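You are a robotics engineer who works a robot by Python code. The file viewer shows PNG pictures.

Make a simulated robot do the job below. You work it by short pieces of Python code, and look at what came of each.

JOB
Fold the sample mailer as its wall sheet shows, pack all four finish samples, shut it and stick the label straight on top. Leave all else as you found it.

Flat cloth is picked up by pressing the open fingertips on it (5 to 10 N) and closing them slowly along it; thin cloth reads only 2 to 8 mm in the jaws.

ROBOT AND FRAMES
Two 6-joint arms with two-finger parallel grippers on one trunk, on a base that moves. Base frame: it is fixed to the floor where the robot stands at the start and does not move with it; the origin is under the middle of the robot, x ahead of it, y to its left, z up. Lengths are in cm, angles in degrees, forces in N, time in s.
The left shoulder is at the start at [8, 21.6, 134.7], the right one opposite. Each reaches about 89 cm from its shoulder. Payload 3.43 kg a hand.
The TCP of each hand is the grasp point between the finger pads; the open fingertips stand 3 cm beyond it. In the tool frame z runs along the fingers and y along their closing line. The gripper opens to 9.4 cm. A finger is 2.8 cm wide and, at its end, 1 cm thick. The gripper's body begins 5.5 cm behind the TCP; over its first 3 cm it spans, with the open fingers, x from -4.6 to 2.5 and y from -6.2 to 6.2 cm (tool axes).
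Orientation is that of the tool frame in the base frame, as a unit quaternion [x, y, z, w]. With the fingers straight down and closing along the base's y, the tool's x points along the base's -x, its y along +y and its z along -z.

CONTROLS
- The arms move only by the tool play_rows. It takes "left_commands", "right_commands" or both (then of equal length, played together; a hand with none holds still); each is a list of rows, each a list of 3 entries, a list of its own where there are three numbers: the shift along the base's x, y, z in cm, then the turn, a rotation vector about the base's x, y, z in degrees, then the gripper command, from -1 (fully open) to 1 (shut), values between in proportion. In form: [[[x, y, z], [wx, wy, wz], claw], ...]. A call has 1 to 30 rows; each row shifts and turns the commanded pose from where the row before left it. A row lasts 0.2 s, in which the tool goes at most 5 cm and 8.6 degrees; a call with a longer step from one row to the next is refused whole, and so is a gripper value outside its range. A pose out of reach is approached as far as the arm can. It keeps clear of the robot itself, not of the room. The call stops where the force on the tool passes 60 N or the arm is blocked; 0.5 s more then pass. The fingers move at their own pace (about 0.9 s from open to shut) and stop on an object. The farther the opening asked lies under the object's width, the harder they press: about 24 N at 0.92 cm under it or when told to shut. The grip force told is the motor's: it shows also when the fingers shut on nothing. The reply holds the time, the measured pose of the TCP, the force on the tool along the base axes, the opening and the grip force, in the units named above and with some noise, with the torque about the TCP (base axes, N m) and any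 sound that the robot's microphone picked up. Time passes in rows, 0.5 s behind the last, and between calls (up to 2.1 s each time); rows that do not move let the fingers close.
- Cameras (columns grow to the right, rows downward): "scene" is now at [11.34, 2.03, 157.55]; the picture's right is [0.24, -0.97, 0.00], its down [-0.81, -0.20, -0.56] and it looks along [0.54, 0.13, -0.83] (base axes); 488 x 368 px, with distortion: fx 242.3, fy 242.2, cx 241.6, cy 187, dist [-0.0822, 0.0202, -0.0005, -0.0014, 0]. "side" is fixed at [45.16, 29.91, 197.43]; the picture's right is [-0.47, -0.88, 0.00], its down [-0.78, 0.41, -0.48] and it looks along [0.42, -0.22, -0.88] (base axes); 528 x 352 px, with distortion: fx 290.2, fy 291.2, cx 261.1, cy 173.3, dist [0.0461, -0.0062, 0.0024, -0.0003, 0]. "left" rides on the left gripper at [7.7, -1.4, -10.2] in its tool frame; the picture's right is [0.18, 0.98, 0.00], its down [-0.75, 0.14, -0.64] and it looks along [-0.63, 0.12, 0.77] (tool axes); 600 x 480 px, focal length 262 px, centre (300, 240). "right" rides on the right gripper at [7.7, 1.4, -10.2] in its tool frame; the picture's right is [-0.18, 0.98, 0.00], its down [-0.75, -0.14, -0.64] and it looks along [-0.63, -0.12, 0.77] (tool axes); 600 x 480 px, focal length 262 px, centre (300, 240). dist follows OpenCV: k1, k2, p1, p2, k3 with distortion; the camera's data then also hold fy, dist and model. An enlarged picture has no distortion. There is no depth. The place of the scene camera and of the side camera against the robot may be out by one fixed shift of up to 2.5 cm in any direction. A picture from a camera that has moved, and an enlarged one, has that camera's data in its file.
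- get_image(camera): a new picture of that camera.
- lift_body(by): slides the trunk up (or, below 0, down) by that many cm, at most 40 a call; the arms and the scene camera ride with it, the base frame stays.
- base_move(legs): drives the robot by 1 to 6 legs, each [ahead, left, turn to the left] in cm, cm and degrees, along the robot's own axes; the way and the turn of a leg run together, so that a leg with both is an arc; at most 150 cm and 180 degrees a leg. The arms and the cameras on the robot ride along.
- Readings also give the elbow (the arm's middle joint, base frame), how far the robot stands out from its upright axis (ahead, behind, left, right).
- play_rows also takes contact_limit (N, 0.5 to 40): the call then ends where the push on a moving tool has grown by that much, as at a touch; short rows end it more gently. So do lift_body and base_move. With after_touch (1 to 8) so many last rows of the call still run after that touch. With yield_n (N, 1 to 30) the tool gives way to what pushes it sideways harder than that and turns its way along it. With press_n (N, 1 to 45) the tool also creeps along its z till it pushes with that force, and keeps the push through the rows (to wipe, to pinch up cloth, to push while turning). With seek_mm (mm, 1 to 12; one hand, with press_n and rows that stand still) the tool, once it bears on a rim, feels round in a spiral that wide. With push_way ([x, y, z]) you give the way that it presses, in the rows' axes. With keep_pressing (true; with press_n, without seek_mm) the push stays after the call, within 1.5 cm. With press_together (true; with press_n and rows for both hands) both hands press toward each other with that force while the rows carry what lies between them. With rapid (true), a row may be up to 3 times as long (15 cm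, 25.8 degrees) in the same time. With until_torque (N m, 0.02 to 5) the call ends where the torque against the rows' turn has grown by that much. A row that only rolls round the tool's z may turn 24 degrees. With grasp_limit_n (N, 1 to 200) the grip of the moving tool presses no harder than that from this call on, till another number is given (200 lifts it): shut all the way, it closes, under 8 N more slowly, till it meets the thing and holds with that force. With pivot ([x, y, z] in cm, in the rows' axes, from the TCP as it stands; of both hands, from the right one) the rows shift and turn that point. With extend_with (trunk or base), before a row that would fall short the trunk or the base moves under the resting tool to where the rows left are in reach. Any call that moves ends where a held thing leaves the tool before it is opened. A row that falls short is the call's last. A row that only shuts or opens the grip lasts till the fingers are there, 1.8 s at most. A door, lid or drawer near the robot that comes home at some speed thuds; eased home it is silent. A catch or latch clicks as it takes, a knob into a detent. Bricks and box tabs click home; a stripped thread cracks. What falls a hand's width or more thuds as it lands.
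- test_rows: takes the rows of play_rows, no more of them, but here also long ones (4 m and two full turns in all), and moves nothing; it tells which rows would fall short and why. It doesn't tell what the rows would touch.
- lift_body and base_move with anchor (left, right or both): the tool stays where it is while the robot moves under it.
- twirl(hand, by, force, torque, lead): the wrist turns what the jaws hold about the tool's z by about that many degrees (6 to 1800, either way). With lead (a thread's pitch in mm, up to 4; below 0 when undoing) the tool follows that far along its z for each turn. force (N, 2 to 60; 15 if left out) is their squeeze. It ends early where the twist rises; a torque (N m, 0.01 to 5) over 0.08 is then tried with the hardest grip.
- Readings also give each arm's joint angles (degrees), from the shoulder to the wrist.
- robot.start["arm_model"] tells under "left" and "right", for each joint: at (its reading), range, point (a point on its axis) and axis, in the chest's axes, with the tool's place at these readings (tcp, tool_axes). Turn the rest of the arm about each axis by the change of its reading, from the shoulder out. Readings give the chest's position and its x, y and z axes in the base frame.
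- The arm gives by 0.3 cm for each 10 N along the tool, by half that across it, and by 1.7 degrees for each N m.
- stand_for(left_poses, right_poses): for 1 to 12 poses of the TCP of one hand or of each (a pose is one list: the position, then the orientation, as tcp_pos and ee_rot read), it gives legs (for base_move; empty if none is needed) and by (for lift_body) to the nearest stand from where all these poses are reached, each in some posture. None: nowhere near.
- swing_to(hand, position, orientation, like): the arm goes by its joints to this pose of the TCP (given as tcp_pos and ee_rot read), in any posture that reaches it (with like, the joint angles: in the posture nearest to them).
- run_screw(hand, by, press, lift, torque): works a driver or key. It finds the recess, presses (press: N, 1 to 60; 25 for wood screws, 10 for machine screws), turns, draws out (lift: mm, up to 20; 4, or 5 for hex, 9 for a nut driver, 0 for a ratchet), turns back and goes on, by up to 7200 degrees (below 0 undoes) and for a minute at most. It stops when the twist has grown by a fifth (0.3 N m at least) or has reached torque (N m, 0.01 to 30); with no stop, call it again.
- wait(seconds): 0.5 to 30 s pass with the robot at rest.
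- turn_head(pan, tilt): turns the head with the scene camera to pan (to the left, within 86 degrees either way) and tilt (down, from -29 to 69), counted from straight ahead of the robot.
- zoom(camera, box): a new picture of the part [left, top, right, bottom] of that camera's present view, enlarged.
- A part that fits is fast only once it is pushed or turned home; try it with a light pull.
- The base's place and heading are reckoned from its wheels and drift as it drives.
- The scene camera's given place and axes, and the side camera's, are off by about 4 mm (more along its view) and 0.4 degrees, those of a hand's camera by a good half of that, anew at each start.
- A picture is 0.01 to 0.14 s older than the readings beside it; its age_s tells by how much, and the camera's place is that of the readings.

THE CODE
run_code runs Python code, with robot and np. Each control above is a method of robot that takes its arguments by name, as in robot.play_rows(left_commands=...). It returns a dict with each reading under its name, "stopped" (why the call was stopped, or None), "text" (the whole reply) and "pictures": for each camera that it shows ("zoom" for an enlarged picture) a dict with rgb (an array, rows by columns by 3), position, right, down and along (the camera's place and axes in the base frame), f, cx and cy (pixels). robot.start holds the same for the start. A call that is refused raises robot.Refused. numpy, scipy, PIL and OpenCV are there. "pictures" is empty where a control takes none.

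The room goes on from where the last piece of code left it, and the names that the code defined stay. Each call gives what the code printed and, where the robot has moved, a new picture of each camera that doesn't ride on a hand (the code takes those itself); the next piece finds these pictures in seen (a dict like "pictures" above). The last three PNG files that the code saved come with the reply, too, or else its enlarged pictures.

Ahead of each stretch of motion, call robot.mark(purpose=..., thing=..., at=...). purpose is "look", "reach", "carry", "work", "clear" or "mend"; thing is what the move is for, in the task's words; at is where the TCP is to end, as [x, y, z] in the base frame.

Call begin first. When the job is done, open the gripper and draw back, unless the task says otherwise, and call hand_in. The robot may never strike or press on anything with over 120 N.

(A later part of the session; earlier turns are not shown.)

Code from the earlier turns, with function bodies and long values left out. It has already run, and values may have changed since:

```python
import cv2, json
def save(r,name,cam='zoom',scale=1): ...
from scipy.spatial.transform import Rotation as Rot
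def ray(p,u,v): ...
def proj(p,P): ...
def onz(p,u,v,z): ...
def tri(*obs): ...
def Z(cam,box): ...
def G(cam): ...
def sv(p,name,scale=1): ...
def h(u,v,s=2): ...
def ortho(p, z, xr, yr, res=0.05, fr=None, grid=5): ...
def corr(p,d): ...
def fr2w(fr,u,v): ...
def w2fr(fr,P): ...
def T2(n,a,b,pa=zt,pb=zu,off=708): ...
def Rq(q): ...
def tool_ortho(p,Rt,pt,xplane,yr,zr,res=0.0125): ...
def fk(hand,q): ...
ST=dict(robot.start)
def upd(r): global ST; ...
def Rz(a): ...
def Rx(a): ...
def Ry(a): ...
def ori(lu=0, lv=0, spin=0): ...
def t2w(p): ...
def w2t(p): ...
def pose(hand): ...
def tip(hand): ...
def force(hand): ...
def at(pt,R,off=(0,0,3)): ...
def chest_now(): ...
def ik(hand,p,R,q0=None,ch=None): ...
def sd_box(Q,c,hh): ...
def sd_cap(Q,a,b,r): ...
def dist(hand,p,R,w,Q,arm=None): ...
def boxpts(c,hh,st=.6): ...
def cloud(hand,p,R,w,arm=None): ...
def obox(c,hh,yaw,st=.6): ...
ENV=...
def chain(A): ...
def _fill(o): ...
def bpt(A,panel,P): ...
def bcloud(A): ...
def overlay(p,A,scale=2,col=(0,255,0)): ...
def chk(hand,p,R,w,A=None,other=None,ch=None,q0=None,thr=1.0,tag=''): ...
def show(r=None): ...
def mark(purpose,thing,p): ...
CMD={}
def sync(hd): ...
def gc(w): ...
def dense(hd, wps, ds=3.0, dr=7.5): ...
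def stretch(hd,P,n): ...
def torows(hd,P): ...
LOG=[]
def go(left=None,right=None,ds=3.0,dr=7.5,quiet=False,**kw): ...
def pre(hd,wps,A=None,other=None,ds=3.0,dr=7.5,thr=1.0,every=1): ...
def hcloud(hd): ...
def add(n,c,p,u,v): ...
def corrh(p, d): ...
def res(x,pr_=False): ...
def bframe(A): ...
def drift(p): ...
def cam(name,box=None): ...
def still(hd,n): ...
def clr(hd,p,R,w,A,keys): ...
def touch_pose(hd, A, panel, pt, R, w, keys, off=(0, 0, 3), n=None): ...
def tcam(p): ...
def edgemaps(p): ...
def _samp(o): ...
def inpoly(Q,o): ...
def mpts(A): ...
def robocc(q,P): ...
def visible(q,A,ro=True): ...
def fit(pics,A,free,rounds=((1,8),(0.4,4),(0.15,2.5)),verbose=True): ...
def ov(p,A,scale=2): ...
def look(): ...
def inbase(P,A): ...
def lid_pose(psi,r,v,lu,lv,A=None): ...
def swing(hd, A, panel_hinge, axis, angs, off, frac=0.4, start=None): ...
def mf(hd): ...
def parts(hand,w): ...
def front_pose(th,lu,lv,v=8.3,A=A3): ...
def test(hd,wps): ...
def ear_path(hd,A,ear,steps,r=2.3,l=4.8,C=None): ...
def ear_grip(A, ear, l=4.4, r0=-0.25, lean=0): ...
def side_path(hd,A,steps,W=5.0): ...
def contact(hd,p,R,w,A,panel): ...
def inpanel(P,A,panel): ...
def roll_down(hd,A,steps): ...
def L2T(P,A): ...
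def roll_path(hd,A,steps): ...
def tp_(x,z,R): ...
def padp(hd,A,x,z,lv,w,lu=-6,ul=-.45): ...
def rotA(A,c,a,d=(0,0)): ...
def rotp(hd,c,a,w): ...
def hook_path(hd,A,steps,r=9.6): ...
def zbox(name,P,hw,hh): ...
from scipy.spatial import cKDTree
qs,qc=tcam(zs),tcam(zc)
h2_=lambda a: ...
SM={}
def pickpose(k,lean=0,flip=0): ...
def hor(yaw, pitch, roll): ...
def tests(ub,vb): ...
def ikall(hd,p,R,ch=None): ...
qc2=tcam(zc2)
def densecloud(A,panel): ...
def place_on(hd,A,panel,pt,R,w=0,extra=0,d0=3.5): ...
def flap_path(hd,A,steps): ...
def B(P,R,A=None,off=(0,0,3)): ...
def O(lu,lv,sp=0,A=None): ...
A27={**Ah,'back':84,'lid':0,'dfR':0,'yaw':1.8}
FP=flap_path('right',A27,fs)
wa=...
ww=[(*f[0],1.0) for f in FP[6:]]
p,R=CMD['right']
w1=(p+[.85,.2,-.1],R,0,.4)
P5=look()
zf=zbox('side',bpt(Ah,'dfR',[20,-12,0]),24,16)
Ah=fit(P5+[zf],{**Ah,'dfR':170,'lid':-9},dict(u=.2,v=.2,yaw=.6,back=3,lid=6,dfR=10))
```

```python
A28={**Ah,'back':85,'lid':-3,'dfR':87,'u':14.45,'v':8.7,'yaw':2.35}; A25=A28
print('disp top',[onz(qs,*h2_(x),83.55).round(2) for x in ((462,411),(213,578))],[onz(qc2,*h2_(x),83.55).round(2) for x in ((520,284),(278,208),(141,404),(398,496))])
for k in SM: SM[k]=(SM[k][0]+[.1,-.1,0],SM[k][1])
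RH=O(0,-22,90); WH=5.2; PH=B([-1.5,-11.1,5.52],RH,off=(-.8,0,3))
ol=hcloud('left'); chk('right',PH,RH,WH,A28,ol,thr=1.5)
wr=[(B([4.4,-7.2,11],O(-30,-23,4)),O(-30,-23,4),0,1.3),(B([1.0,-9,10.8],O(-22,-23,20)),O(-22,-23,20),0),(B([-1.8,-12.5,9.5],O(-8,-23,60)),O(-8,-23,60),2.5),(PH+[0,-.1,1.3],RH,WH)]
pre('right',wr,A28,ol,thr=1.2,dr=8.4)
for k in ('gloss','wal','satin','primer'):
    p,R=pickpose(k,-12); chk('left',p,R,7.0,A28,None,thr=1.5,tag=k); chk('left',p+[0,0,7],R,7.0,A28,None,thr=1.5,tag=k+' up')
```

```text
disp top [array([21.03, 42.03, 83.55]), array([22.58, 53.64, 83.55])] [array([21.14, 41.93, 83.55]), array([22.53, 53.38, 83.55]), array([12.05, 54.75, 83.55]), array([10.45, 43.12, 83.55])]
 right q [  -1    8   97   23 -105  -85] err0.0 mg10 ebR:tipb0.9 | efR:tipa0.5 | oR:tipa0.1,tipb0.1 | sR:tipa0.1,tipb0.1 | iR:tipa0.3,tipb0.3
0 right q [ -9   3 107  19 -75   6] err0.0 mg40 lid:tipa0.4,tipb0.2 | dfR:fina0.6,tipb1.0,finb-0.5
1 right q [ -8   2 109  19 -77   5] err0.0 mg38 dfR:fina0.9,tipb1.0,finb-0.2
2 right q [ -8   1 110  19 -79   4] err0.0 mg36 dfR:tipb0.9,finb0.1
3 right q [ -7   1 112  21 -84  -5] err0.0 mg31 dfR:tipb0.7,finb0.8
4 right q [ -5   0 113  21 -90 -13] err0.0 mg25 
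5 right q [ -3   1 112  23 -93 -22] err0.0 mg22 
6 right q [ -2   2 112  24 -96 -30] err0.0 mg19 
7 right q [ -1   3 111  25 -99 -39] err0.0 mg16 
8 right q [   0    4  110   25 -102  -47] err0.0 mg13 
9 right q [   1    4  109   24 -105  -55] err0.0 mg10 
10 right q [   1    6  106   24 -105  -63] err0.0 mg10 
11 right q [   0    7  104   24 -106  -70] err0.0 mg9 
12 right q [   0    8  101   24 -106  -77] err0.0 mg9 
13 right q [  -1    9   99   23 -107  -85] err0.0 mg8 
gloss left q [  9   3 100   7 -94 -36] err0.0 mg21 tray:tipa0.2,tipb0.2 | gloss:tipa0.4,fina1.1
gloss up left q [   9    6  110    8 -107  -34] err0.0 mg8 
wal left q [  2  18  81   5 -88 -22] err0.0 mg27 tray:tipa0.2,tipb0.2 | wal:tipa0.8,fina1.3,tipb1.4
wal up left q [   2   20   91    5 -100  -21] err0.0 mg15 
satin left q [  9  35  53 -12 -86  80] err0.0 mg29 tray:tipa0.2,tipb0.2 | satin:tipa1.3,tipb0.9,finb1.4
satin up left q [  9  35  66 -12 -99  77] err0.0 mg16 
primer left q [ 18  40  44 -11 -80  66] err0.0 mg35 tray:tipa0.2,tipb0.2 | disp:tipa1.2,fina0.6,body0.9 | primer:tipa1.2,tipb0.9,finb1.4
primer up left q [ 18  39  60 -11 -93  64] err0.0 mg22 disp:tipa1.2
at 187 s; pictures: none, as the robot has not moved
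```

```python
def boxc(c,yaw,hh): return boxpts(np.zeros(3),np.array(hh))@Rz(yaw).T+c
for k in SM: ENV[k]=boxc([*SM[k][0][:2],76.83],SM[k][1],[3.72,2.43,.93])
ENV['disp']=boxc([16.55,48.35,79.75],-7.2,[5.55,6.05,3.85])
pg,Rg=pickpose('gloss',-12); pl,Rl=CMD['left']; pl1=pl+[.1,-.1,1.0]
Rm=ori(-12,2,-10)
wl=[(pl,Rl,7.5)]*3+[(pl1+[-.2,0,1.5],Rl,7.5),(pl1+[-1,.8,7.2],ori(-11,1,0),7.3),(at([12,22,81.8],Rm),Rm,7),(pg-Rg[:,2]*4.5,Rg,7.0)]
pre('left',wl[3:],A28,None,thr=1.2)
mark('reach','finish sample gloss',wl[-1][0])
r=go(left=wl,right=wr,dr=8.4)
sync('left'); sync('right')
P5=look(); Ah=fit(P5,A28,dict(u=.3,v=.3,yaw=1,back=3,lid=4,dfR=8,dfL=4,front=3))
sv(ov(P5[3],Ah,1.5),'a.png'); sv(ov(P5[1],Ah),'b.png')
def ovs(p,polys,scale=1.5):
    im=cv2.resize(p['rgb'],None,fx=scale,fy=scale,interpolation=cv2.INTER_CUBIC); q=tcam(p)
    for P in polys:
        if ((P-q['position'])@q['along']).min()<1: continue
        a=(proj(q,P)+.5)*scale-.5; cv2.polylines(im,[np.round(a*16).astype(np.int32)],True,(0,255,0),1,cv2.LINE_AA,4)
    return im
def rect(c,yaw,a=3.7,b=2.42,z=77.75): return np.array([[x,y,0] for x,y in((a,b),(a,-b),(-a,-b),(-a,b))])@Rz(yaw).T+[c[0],c[1],z]
sv(ovs(P5[2],[rect(*SM[k]) for k in SM]),'c.png')
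```

```text
0 left q [-26   7  95  -2 -93  28] err0.0 mg22 
1 left q [-27   7 100  -3 -98  27] err0.0 mg17 
2 left q [ -27    7  106   -4 -102   25] err0.0 mg13 
3 left q [ -23    5  108   -3 -102   20] err0.0 mg13 
4 left q [ -20    3  110   -3 -102   14] err0.0 mg13 
5 left q [ -17    2  112   -2 -102    9] err0.0 mg13 
6 left q [ -13    1  113   -1 -102    3] err0.0 mg13 
7 left q [  -8    1  113    1 -102   -5] err0.0 mg13 
8 left q [  -3    1  113    3 -102  -13] err0.0 mg13 
9 left q [   1    1  112    5 -102  -21] err0.0 mg13 
10 left q [   6    2  110    6 -102  -28] err0.0 mg13 
11 left q [  10    4  108    8 -102  -36] err0.0 mg13 
left tcp [13.29 34.9  83.46] tip [13.85 34.66 80.52] lean [-10.8   4.7] F [ 0.52 -0.84 -0.1 ] T [-0.01  0.02 -0.02] w 7.05 g 0.1 q [9.3, 3.0, 0.0, 108.8, 6.5, -101.8, -35.3]
right tcp [13.4  -4.14 82.86] tip [13.35 -3.01 80.08] lean [  1.1 -22.1] F [ 0.63  0.05 -0.3 ] T [-0.   -0.02  0.01] w 5.16 g 0.0 q [-0.7, 8.4, 0.0, 99.1, 23.1, -107.0, -84.8]
chest [-34.55   8.97 131.22] t 191.3
>> left joints allow a turn about the tool's z of: [130.0, -200.0]
>> right joints allow a turn about the tool's z of: [250.0, -80.0]
left meas-cmd [ 0.08 -0.07 -0.23] [ 0.92 -0.14  0.41]
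right meas-cmd [-0.09  0.17 -0.18] [0.15 0.1  0.13]
{'u': 14.5, 'v': 8.73, 'yaw': 3.22, 'back': 83.97, 'tilt': 0, 'lid': -1.76, 'dfL': 86.16, 'dz': 0, 'ebL': 90, 'front': 83.85, 'efL': 90, 'efR': 90, 'ebR': 90, 'oR': 89.5, 'sR': 88, 'iR': 92, 'oL': 90, 'sL': 88, 'iL': 92, 'dfR': 88.44} cost 0.44
at 191 s; pictures: scene, side, a.png, b.png, c.png
```

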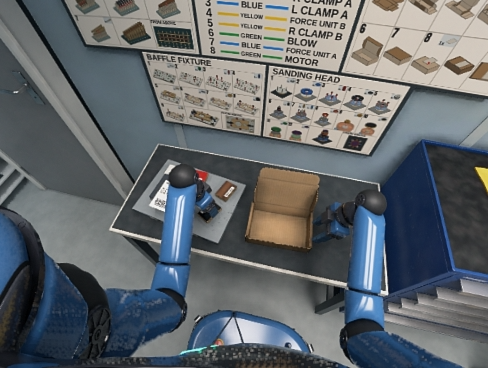

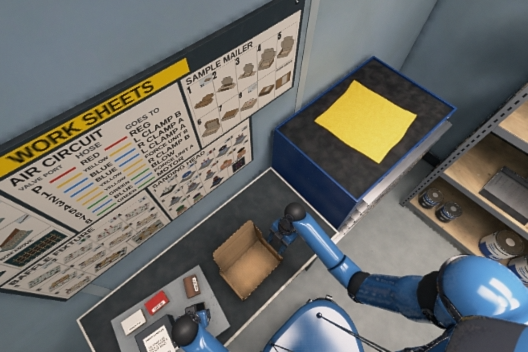

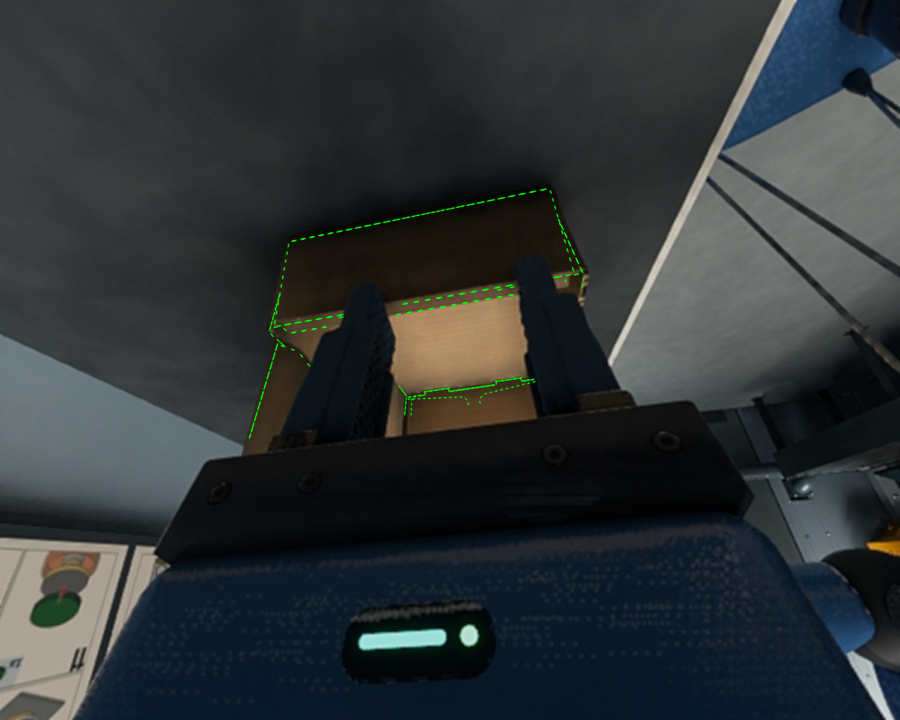

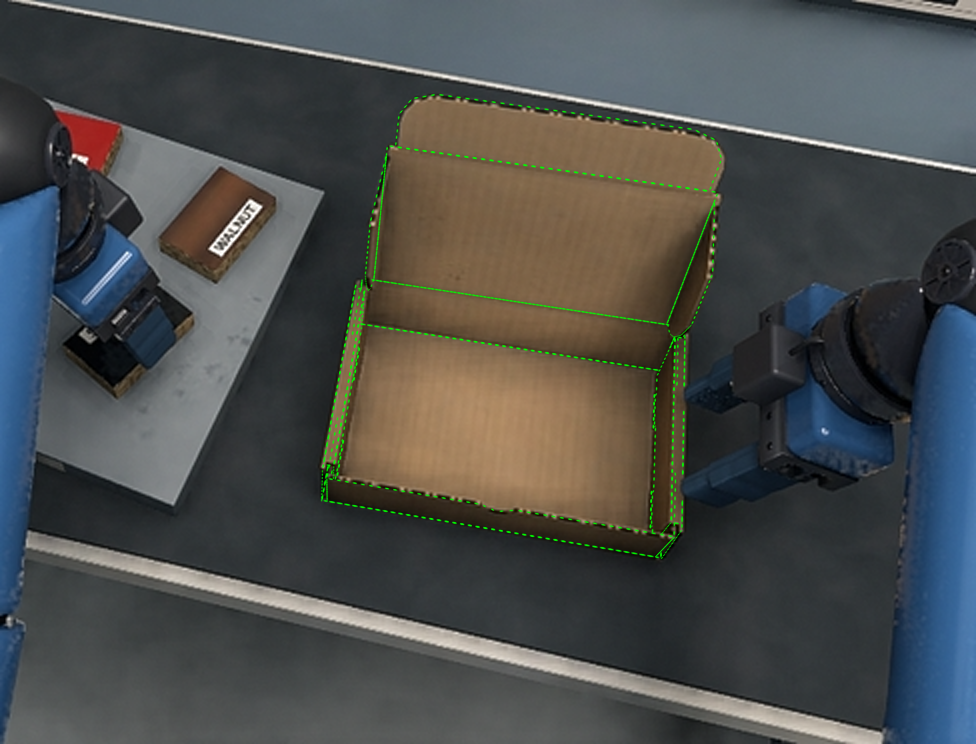

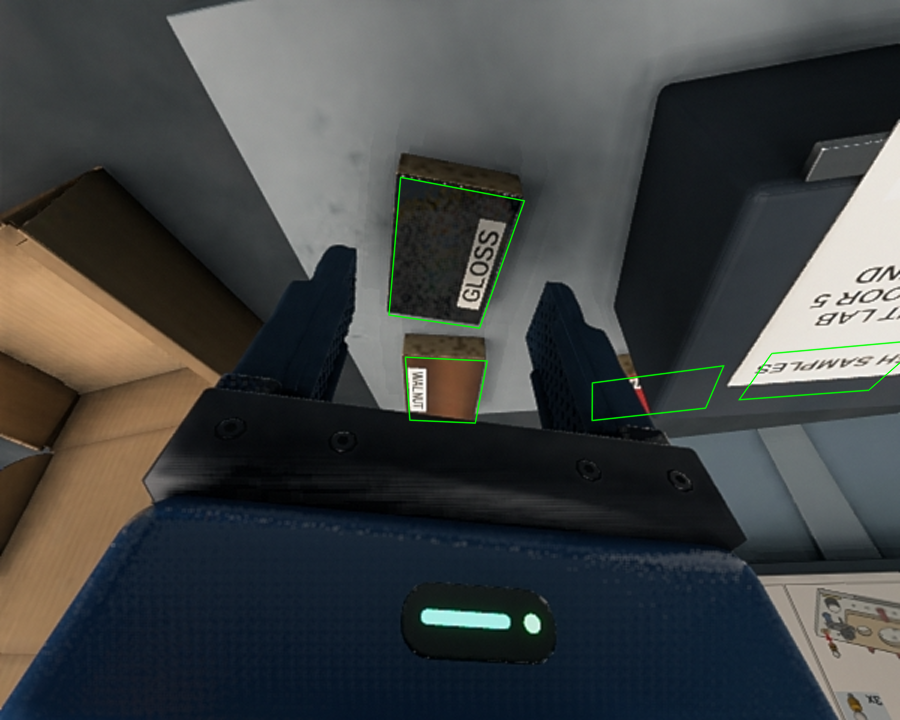

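```python
A29={**Ah}; A25=A29
RH=O(0,-22,90); PH=B([-1.5,-11.1,5.52],RH,off=(-.85,0,3)); dn=Rz(A29['yaw'])@np.array([0,np.sin(np.radians(10)),-np.cos(np.radians(10))])
pg,Rg=pickpose('gloss',-12); pg=pg+[0,0,.05]
wl=[(pg-Rg[:,2]*1.5,Rg,7.0,1.6),(pg,Rg,7.0,.8),(pg,Rg,7.0)]
wr=[(PH-dn*.3,RH,WH,.4),(PH+dn*.75,RH,WH,.3)]
mark('reach','finish sample gloss',pg)
go(left=wl,right=wr,quiet=True); print(force('left'),force('right'))
r=go(left=[(pg,Rg,3.8)]); print(mf('right') if 'right_mean force' in r else '')
p,R=pose('right'); print([inbase(p+R@np.array([-1.4,b,3]),A29) for b in (3,-3)])
```

```text
[-0.02 -0.1   0.2 ] [-0.85 -2.68 10.1 ]
left tcp [13.94 34.46 79.5 ] tip [14.51 34.17 76.57] lean [-11.    5.6] F [-0.31 -0.44 -0.2 ] T [ 0.   -0.03 -0.03] w 4.93 g 24.0 q [9.0, 2.8, 0.0, 101.7, 7.2, -94.5, -36.0]
right tcp [13.65 -4.42 81.49] tip [13.59 -3.3  78.71] lean [  1.2 -21.9] F [-1.65 -2.59  9.6 ] T [ 0.15  0.04 -0.06] w 5.12 g 0.0 q [-0.8, 8.7, 0.0, 96.2, 22.6, -104.6, -86.5]
chest [-34.6   9.2 131.2] t 193.7
>> left joints allow a turn about the tool's z of: [130.0, -200.0]
left meas-cmd [-0.09 -0.07  0.17] [ 0.15 -0.35 -0.12]
[-1.15 -1.91  9.19]
[array([ -4.62, -10.77,   5.49]), array([  1.44, -10.79,   5.5 ])]
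at 194 s; pictures: scene, side
```

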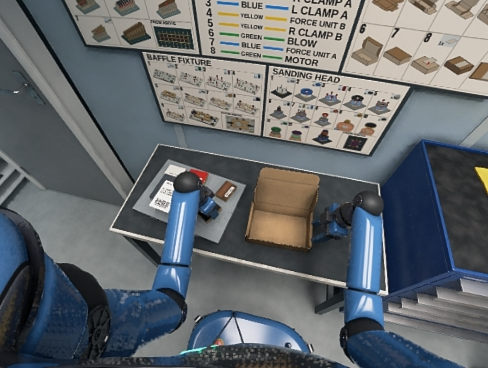

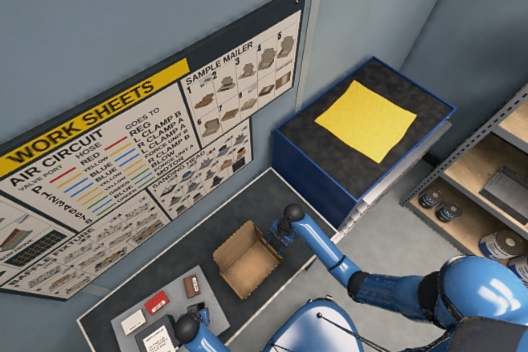

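```python
def held_setup(k):
    p,R=pose('left'); return (boxc([*SM[k][0][:2],76.83],SM[k][1],[3.72,2.43,.93])-p)@R, tip('left')[2]-75.9
def pre_held(wps,Lh,A,other,skip=(),thr=1.0):
    q=None; obs_={**{k:v for k,v in ENV.items() if k not in skip},**bcloud(A)}; obs_['other']=other; T_={k:cKDTree(v) for k,v in obs_.items()}
    for i,(p,R,w) in enumerate(dense('left',wps,4,8.4)):
        q,e,mg,arm=ik('left',p,R,q); Q=Lh@R.T+p; o=[]
        for k,v in obs_.items():
            d=T_[k].query(Q)[0].min(); D=dist('left',p,R,max(w,4.9),v,arm); m=min(D,key=D.get)
            if d<thr: o.append('%s~load%.1f'%(k,d))
            if D[m]<thr: o.append('%s~%s%.1f'%(k,m,D[m]))
        if o or mg<8 or e>.05: print(i,(p+3*R[:,2]).round(1),'mg%.0f err%.1f'%(mg,e),o)
Lh,hz=held_setup('gloss'); orr=hcloud('right'); Rq=O(-12,0,0); UL=-.2
def carry(k,vl,level,hz,via=()):
    p,R=CMD['left']; zf=.09+level*1.86+hz
    Rm=Rot.from_rotvec(Rot.from_matrix(Rq@R.T).as_rotvec()*.5).as_matrix()@R
    return [(p+[0,0,1.5],R,3.8,1.5)]+list(via)+[(B([-1.2,13.5,7.6],Rq),Rq,3.8),(B([-.9,max(vl+1.2,min(5,vl+4)),7.3],Rq),Rq,3.8),(B([UL,vl,max(5.2,zf+2.3)],Rq),Rq,3.8),(B([UL,vl,zf+.6],Rq),Rq,3.8,1.6),(B([UL,vl,zf-.03],Rq),Rq,3.8,.35)]
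p,R=CMD['left']; R1=ori(-12,3,-18)
wc=carry('gloss',-4.0,0,hz,[(at([13.8,30,80.4],R1),R1,3.8)])
pre_held(wc,Lh,A29,orr,skip=('gloss',)); print(hz)
```

```text
14 [14.5  4.8 75.1] mg26 err0.0 ['table~load0.8', 'base~load0.7']
15 [14.5  4.8 74.8] mg26 err0.0 ['table~load0.4', 'table~tipb0.8', 'base~load0.3', 'base~tipa0.7']
16 [14.5  4.8 74.5] mg27 err0.0 ['table~load0.1', 'table~tipb0.5', 'base~load0.1', 'base~tipa0.4']
0.6681636760489766
at 194 s; pictures: none, as the robot has not moved
```

```python
mark('carry','finish sample gloss',wc[-1][0])
r=go(left=wc,ds=4,dr=8.4)
P5=look(); sv(ov(P5[2],A29,1.5),'a.png')
```

```text
Traceback (most recent call last):
  File "code133", line 2, in <module>
    r=go(left=wc,ds=4,dr=8.4)
  File "code18", line 38, in go
    show(r)
    ~~~~^^^
  File "code16", line 5, in show
    p,R=pose(hd); d=-R[:,2]
        ~~~~^^^^
  File "code14", line 18, in pose
    return w2t(ST[hand+'_tcp_pos']), Rz(-FT[1])@Rq(ST[hand+'_ee_rot'])
                                                ~~^^^^^^^^^^^^^^^^^^^^
TypeError: 'numpy.ndarray' object is not callable
at 198 s; pictures: scene, side
```

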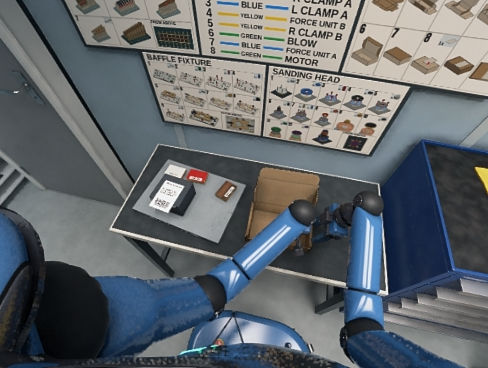

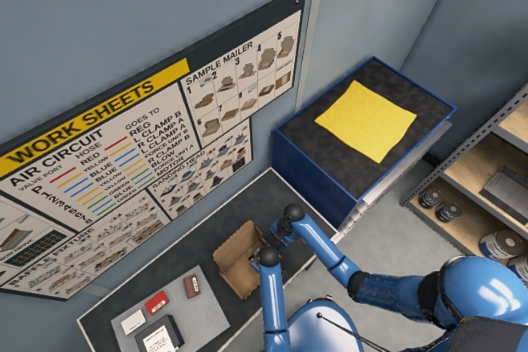

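```python
RPUT=Rq; Rq=lambda q:Rot.from_quat(q).as_matrix()
def carry(vl,level,hz,via=(),wg=3.8):
    p,R=CMD['left']; zf=.09+level*1.86+hz
    return [(p+[0,0,1.5],R,wg,1.5)]+list(via)+[(B([-1.2,13.5,7.6],RPUT),RPUT,wg),(B([-.9,max(vl+1.2,min(5,vl+4)),7.3],RPUT),RPUT,wg),(B([UL,vl,max(5.2,zf+2.3)],RPUT),RPUT,wg),(B([UL,vl,zf+.6],RPUT),RPUT,wg,1.6),(B([UL,vl,zf-.03],RPUT),RPUT,wg,.35)]
show(); print(pose('left')[0]-CMD['left'][0], LOG[-1].split('\n')[-1])
P5=look(); sv(ovs(P5[2],[rect(L2T([UL,-4,0],A29),A29['yaw'],z=75.72)]),'a.png')
```

```text
left tcp [13.73  4.72 77.63] tip [14.37  4.75 74.7 ] lean [-12.4  -0.5] F [-0.97  0.23  0.3 ] T [-0.   -0.02  0.01] w 4.92 g 24.2 q [-36.0, 14.2, 0.0, 83.6, -7.7, -88.1, 38.7]
right tcp [13.65 -4.42 81.49] tip [13.6  -3.31 78.71] lean [  1.  -21.9] F [-1.67 -0.94  8.9 ] T [ 0.21 -0.01 -0.01] w 5.13 g 0.1 q [-0.8, 8.7, 0.0, 96.2, 22.6, -104.6, -86.5]
chest [-34.6    9.19 131.2 ] t 197.7
[-0.17 -0.01  0.18] head pan, tilt: [13.7, 56.2]
at 198 s; pictures: a.png
```

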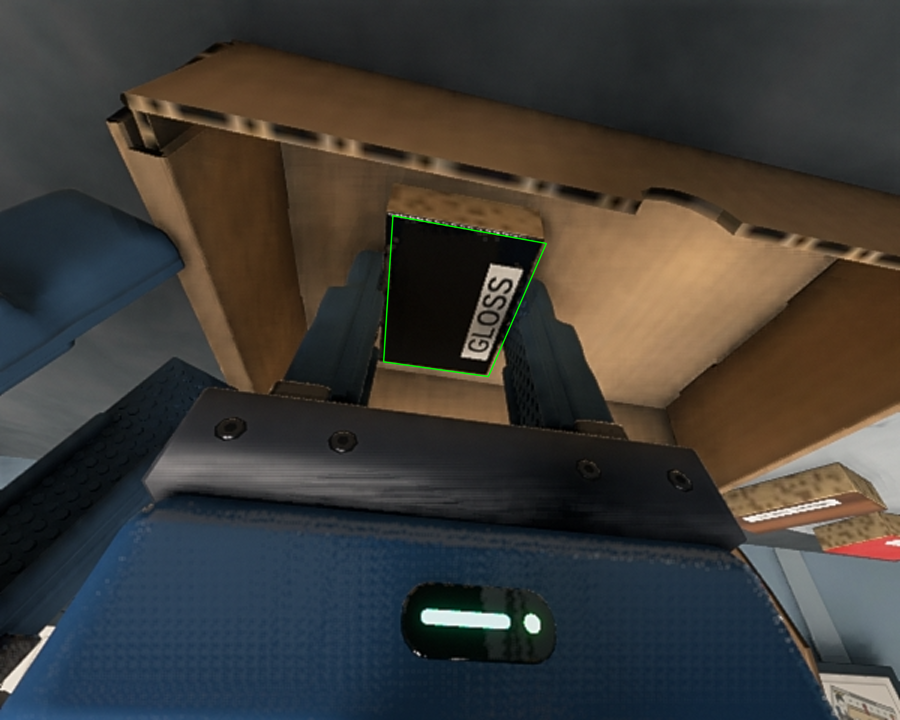

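```python
def release_to(k,via,dz=.17,lean=-12):
    p,R=CMD['left']; p=p-[0,0,dz]; pg,Rg=pickpose(k,lean); l=inbase(p+3*R[:,2],A29)
    a=[(p,R,3.8),(p,R,6.2),(p,R,6.2),(p+[0,0,1.5],R,6.2),(B([-.8,l[1]+.5,max(6.2,l[2]+3)],R),R,6.4)]
    return a,[(B([-1.2,13,7.3],R),R,7)]+list(via)+[(pg-Rg[:,2]*3.6,Rg,7),(pg-Rg[:,2]*1.2,Rg,7,2.4),(pg-[0,0,.1],Rg,7,.8)],(pg-[0,0,.1],Rg)
ENV['gloss']=boxc(L2T([UL,-4,1.02],A29),A29['yaw'],[3.72,2.43,.93])
R1=ori(-12,2,-10)
a,b,(pg,Rg)=release_to('wal',[(at([18,28.5,81],R1),R1,7)])
sv_=CMD['left']; CMD['left']=a[-1][:2]; pre_held(b,np.array([[0,0,0.]]),A29,orr); CMD['left']=sv_
mark('clear','finish sample gloss',a[-1][0]); go(left=a,quiet=True)
mark('reach','finish sample walnut',pg); go(left=b,ds=4,dr=8.4,quiet=True); print(force('left'),pose('left')[0]-pg)
P5=look(); sv(ovs(P5[2],[rect(*SM['wal'])]),'a.png'); sv(P5[1],'b.png',1.5)
```

```text
11 [24.4 30.9 76.9] mg26 err0.0 ['tray~tipa0.7']
12 [24.5 30.8 76.2] mg27 err0.0 ['tray~tipa0.1']
[0.36 0.63 1.  ] [-0.11  0.1   0.26]
at 203 s; pictures: scene, side, a.png, b.png
```

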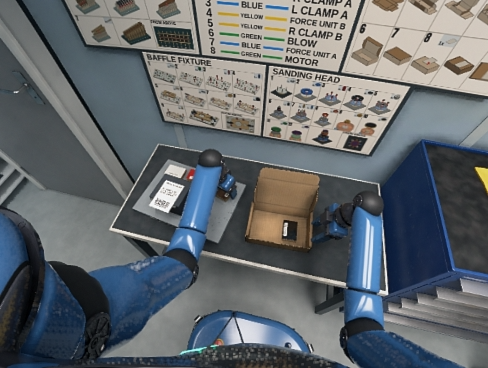

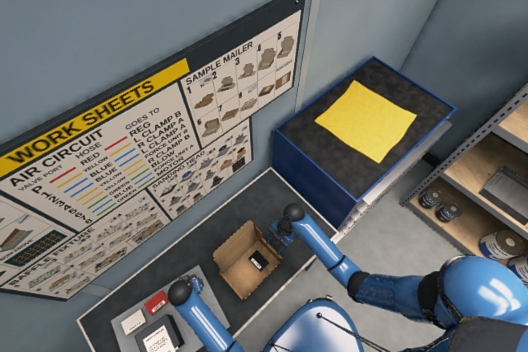

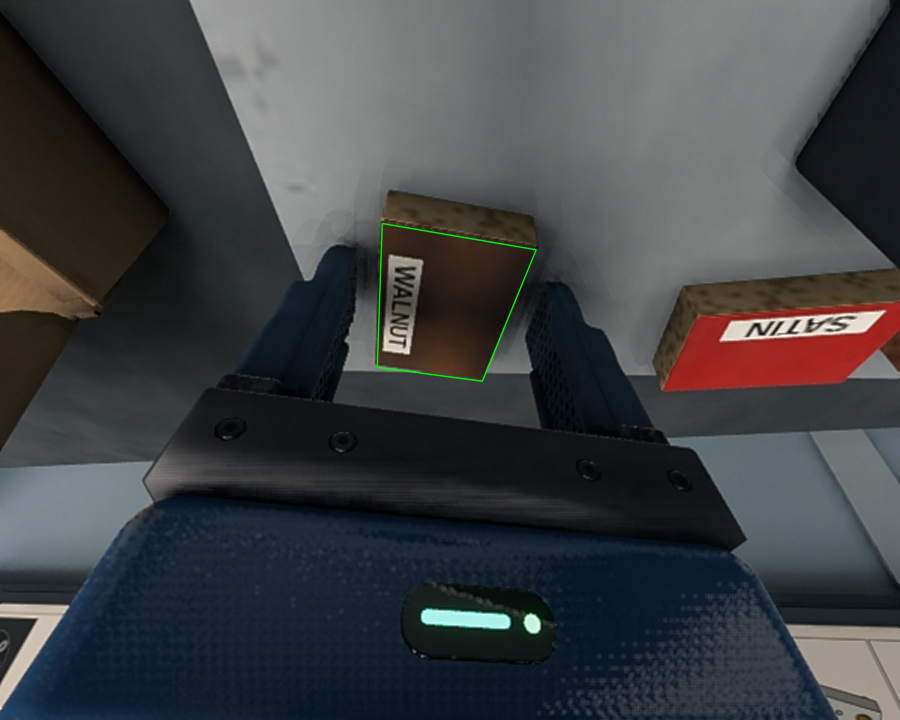

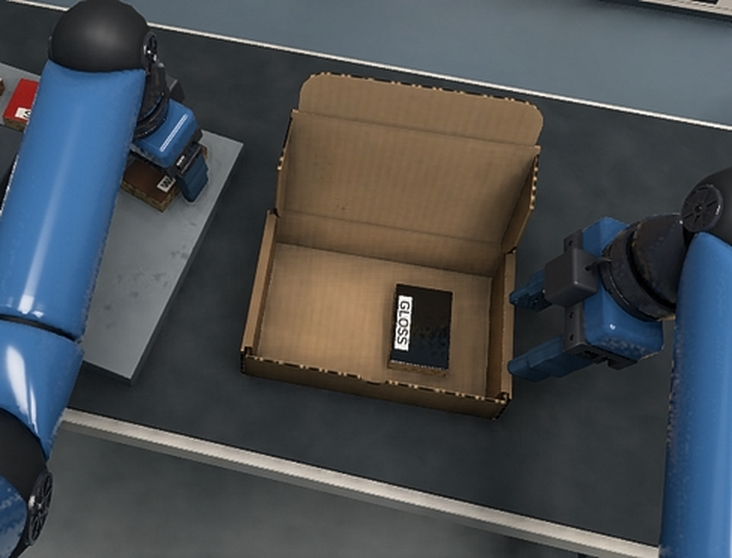

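```python
go(left=[(pg,Rg,3.8)],quiet=True); print(ST['left_width'],ST['left_grip_force'])
assert 4.5<ST['left_width']<5.2
Lh,_=held_setup('wal'); hz=(pg+3*Rg[:,2])[2]-75.9
R1=ori(-12,3,-14); R2=ori(-12,1,-5)
wc=carry(-4.0,1,hz,[(at([21,30,80],R1),R1,3.8),(at([14.5,26.5,81],R2),R2,3.8)])
pre_held(wc,Lh,A29,orr,skip=('wal',))
mark('carry','finish sample walnut',wc[-1][0])
r=go(left=wc,ds=4,dr=8.4)
P5=look(); sv(ovs(P5[2],[rect(L2T([UL,-4,0],A29),A29['yaw'],z=77.58)]),'a.png')
```

```text
4.91 24.2
14 [14.5  4.8 76.7] mg23 err0.0 ['gloss~load0.3', 'gloss~tipb0.7']
15 [14.5  4.8 76.3] mg24 err0.0 ['gloss~load0.2', 'gloss~tipb0.3']
16 [14.5  4.8 76. ] mg24 err0.0 ['gloss~load0.3', 'gloss~tipa0.0']
left tcp [13.83  4.68 79.41] tip [14.46  4.71 76.48] lean [-12.1  -0.6] F [-2.47 -0.02  5.8 ] T [ 0.    0.1  -0.01] w 4.91 g 23.9 q [-36.0, 14.5, 0.0, 86.3, -7.5, -91.2, 38.2]
right tcp [13.66 -4.41 81.48] tip [13.61 -3.28 78.7 ] lean [  1.1 -21.9] F [ 1.31 -3.09  8.4 ] T [0.1  0.03 0.05] w 5.13 g 0.0 q [-0.8, 8.8, 0.0, 96.0, 22.6, -104.5, -86.5]
chest [-34.56   9.01 131.25] t 207.1
>> left joints allow a turn about the tool's z of: [210.0, -130.0]
left meas-cmd [-0.07 -0.06  0.44] [ 0.   -0.07 -0.32]
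at 207 s; pictures: scene, side, a.png
```

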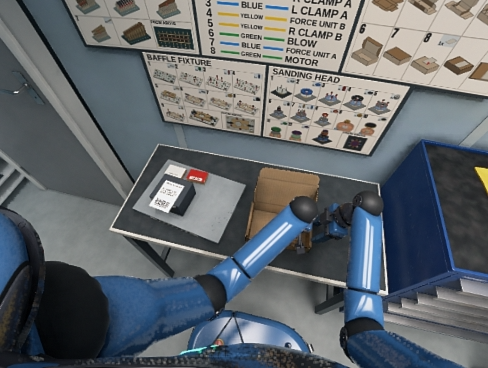

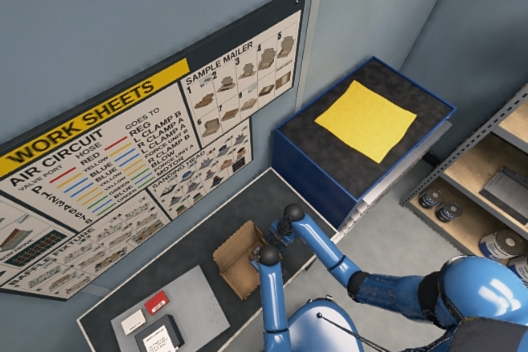

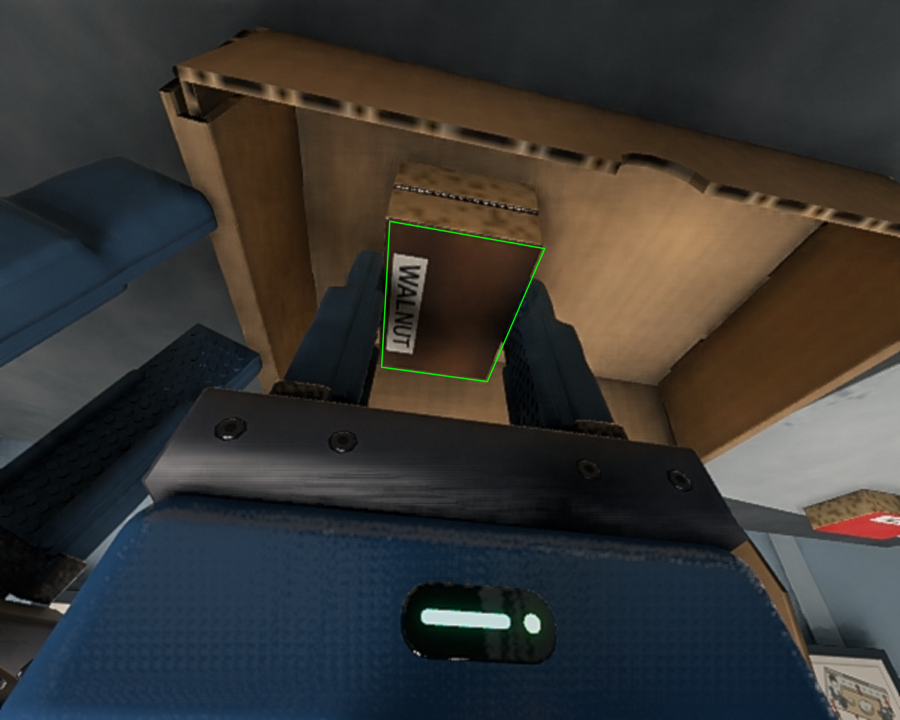

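```python
ENV['wal']=boxc(L2T([UL,-4,2.9],A29),A29['yaw'],[3.72,2.43,.93])
R1=Rz(25)@ori(-12,0,0); R2=Rz(60)@ori(-12,0,0)
a,b,(pg,Rg)=release_to('satin',[(at([17,30,81.3],R1),R1,7),(at([25.5,37,81.3],R2),R2,7)],dz=-.15)
sv_=CMD['left']; CMD['left']=a[-1][:2]; pre_held(b,np.array([[0,0,0.]]),A29,orr,thr=1.5); CMD['left']=sv_
```

```text
2 [13.1 15.  80.6] mg15 err0.0 ['oL~tipa1.4', 'sL~tipa1.1', 'iL~tipa1.1']
13 [26.2 38.5 80.9] mg18 err0.0 ['disp~fina0.9']
14 [26.9 40.  80.6] mg19 err0.0 ['disp~fina0.9']
15 [27.6 41.6 80.2] mg20 err0.0 ['disp~fina1.3']
17 [28.4 43.6 77.5] mg26 err0.0 ['tray~tipb1.4', 'satin~tipa1.1']
18 [28.4 43.7 76.9] mg27 err0.0 ['tray~tipb0.7', 'satin~tipb1.1']
19 [28.4 43.8 76.2] mg29 err0.0 ['tray~tipa0.1', 'satin~load1.4', 'satin~tipb1.1']
at 207 s; pictures: none, as the robot has not moved
```

```python
R2=Rz(66)@ori(-12,0,0)
a,b,(pg,Rg)=release_to('satin',[(at([18,30,81.3],R1),R1,7),(at([27.3,37,81.3],R2),R2,7)],dz=-.15)
sv_=CMD['left']; CMD['left']=a[-1][:2]; pre_held(b,np.array([[0,0,0.]]),A29,orr,thr=1.3); CMD['left']=sv_
mark('clear','finish sample walnut',a[-1][0]); go(left=a,quiet=True)
mark('reach','finish sample satin',pg); go(left=b,ds=4,dr=8.4,quiet=True); print(force('left'),pose('left')[0]-pg)
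P5=look(); sv(ovs(P5[2],[rect(*SM['satin']),rect(*SM['primer'])]),'a.png'); sv(P5[1],'b.png',1.5)
```

```text
2 [13.1 15.  80.6] mg15 err0.0 ['sL~tipa1.1', 'iL~tipa1.1']
16 [28.4 43.6 77.5] mg26 err0.0 ['satin~tipa1.1']
17 [28.4 43.7 76.9] mg27 err0.0 ['tray~tipb0.7', 'satin~tipb1.1']
18 [28.4 43.8 76.2] mg29 err0.0 ['tray~tipa0.1', 'satin~tipb1.1']
[0.55 1.   0.1 ] [-0.14  0.07  0.34]
at 213 s; pictures: scene, side, a.png, b.png
```

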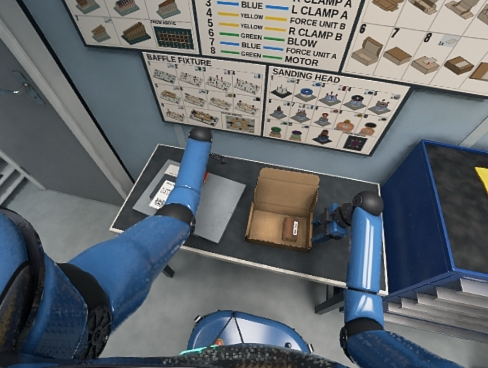

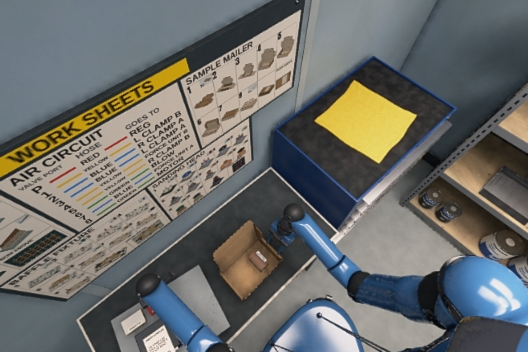

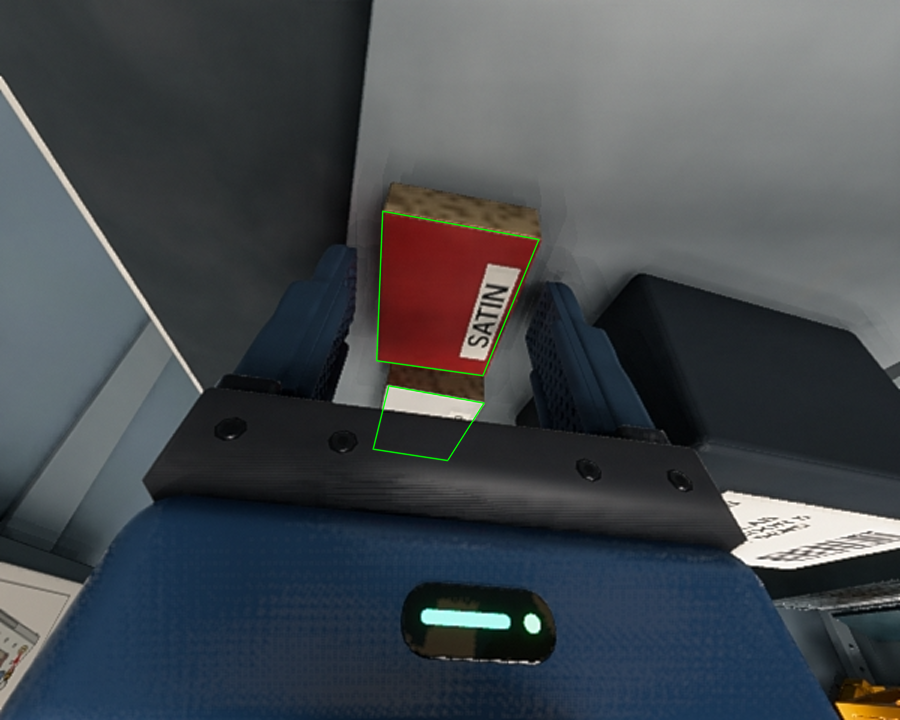

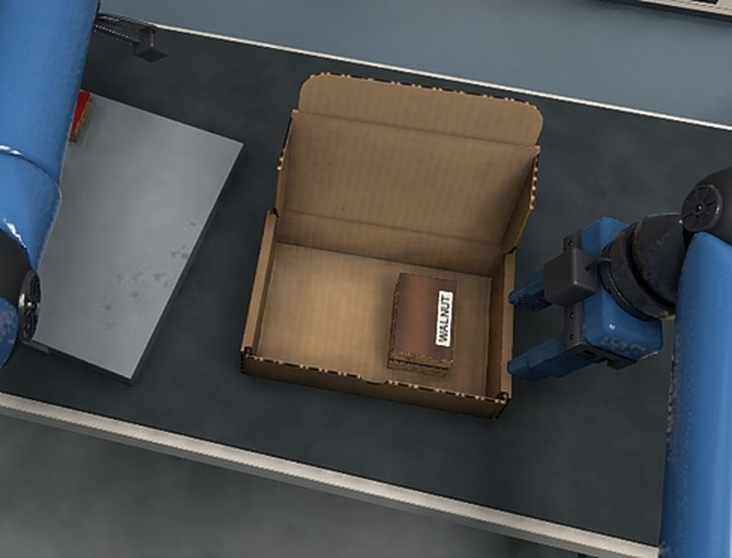

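```python
go(left=[(pg,Rg,3.8)],quiet=True); print(ST['left_width'],ST['left_grip_force'])
assert 4.5<ST['left_width']<5.2
Lh,_=held_setup('satin'); hz=(pg+3*Rg[:,2])[2]-75.9+.15
R1=Rz(22)@ori(-12,0,0); R2=Rz(66)@ori(-12,0,0)
wc=carry(4.0,0,hz,[(at([27.3,37,80],R2),R2,3.8),(at([16,29,81],R1),R1,3.8)])
wc[-4]=(B([-.9,6.2,7.3],RPUT),RPUT,3.8)
import io,contextlib
f_=io.StringIO()
with contextlib.redirect_stdout(f_): pre_held(wc,Lh,A29,orr,skip=('satin',),thr=.8)
print(f_.getvalue())
bad=[l for l in f_.getvalue().split('\n') if any(k in l for k in('df','lid','disp','other','iL','sL','wal','gloss'))]
assert not bad
mark('carry','finish sample satin',wc[-1][0])
r=go(left=wc,ds=4,dr=8.4)
P5=look(); sv(ovs(P5[2],[rect(L2T([UL,4,0],A29),A29['yaw'],z=75.72)]),'a.png')
```

```text
4.9 24.1
18 [14.1 12.7 75. ] mg25 err0.0 ['table~load0.6', 'base~load0.5']
19 [14.1 12.7 74.7] mg26 err0.0 ['table~load0.3', 'table~tipb0.7', 'base~load0.2', 'base~tipa0.6']
20 [14.1 12.7 74.3] mg26 err0.0 ['table~load0.0', 'table~tipb0.4', 'base~load0.1', 'base~tipa0.3']

left tcp [13.39 12.69 77.57] tip [14.03 12.74 74.64] lean [-12.3  -0.9] F [-1.06  1.59  1.4 ] T [-0.06  0.02 -0.03] w 4.9 g 24.0 q [-27.1, 7.0, 0.0, 93.1, -6.3, -89.5, 29.7]
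right tcp [13.79 -4.21 81.55] tip [13.74 -3.09 78.77] lean [  1.1 -21.9] F [ 0.06 -1.45  8.7 ] T [0.17 0.01 0.03] w 5.15 g 0.0 q [-0.8, 8.8, 0.0, 96.1, 22.6, -104.5, -86.5]
chest [-34.67   9.1  131.28] t 218.9
>> left joints allow a turn about the tool's z of: [200.0, -140.0]
left meas-cmd [-0.06  0.05  0.29] [ 0.19 -0.31 -0.07]
at 219 s; pictures: scene, side, a.png
```

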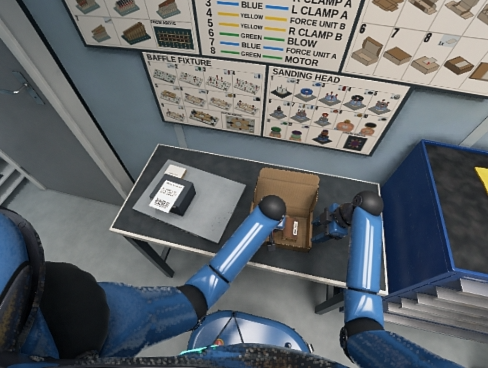

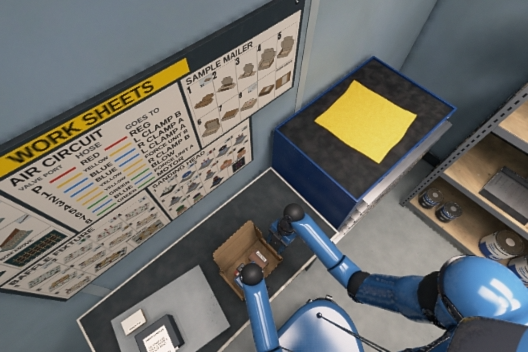

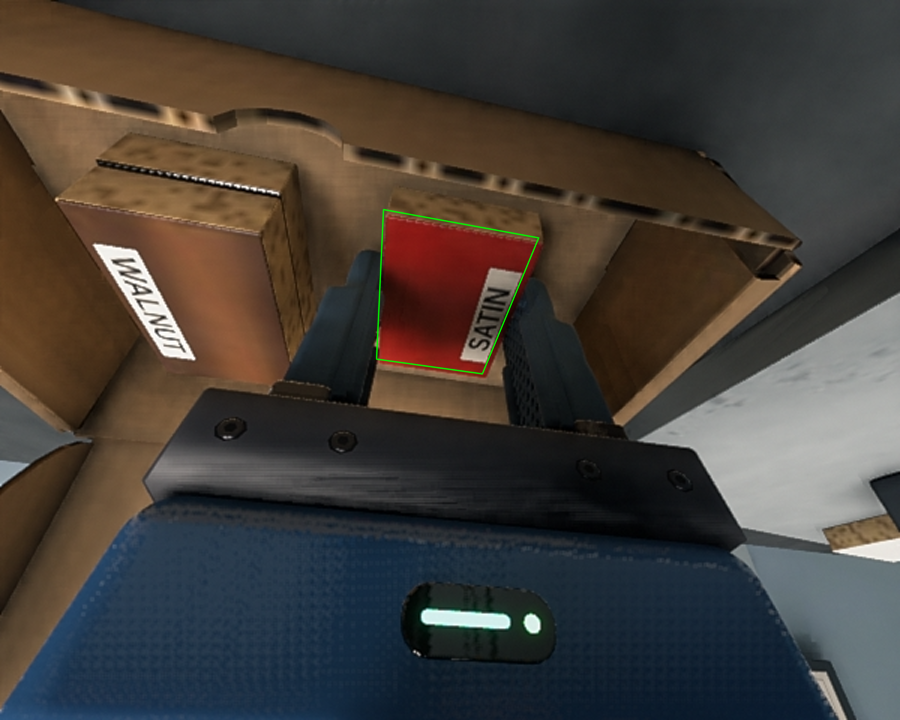

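```python
ENV['satin']=boxc(L2T([UL,4,1.02],A29),A29['yaw'],[3.72,2.43,.93])
R1=Rz(25)@ori(-12,0,0); R2=Rz(62)@ori(-12,0,0); R3=Rz(83)@ori(-12,0,0)
a,b,(pg,Rg)=release_to('primer',[(at([18,30,81.3],R1),R1,6.6),(at([27.3,37.5,81],R2),R2,6.5),(at([28.6,46,80.4],R3),R3,6.4)],dz=0)
b=[(x[0],x[1],min(x[2],6.4),*x[3:]) for x in b]
a[-1]=(B([-.8,4.6,6.6],RPUT),RPUT,6.3)
sv_=CMD['left']; CMD['left']=a[-1][:2]
f_=io.StringIO()
with contextlib.redirect_stdout(f_): pre_held(b,np.array([[0,0,0.]]),A29,orr,thr=.8)
CMD['left']=sv_; print(f_.getvalue())
assert not [l for l in f_.getvalue().split('\n') if any(k in l for k in('df','lid','disp','other','iL','sL','wal','gloss','label'))]
mark('clear','finish sample satin',a[-1][0]); go(left=a,quiet=True)
mark('reach','finish sample primer',pg); go(left=b,ds=4,dr=8.4,quiet=True); print(force('left'),pose('left')[0]-pg)
P5=look(); sv(ovs(P5[2],[rect(*SM['primer'])]),'a.png'); sv(P5[1],'b.png',1.5)
```

```text
16 [28.4 53.  77.5] mg32 err0.0 ['primer~tipb0.8']
17 [28.4 53.1 76.9] mg34 err0.0 ['tray~tipb0.7', 'primer~tipa0.8']
18 [28.4 53.3 76.2] mg35 err0.0 ['tray~tipa0.1', 'primer~tipa0.8']

[ 0.07 -0.12 -0.6 ] [-0.11  0.2   0.32]
at 226 s; pictures: scene, side, a.png, b.png
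```

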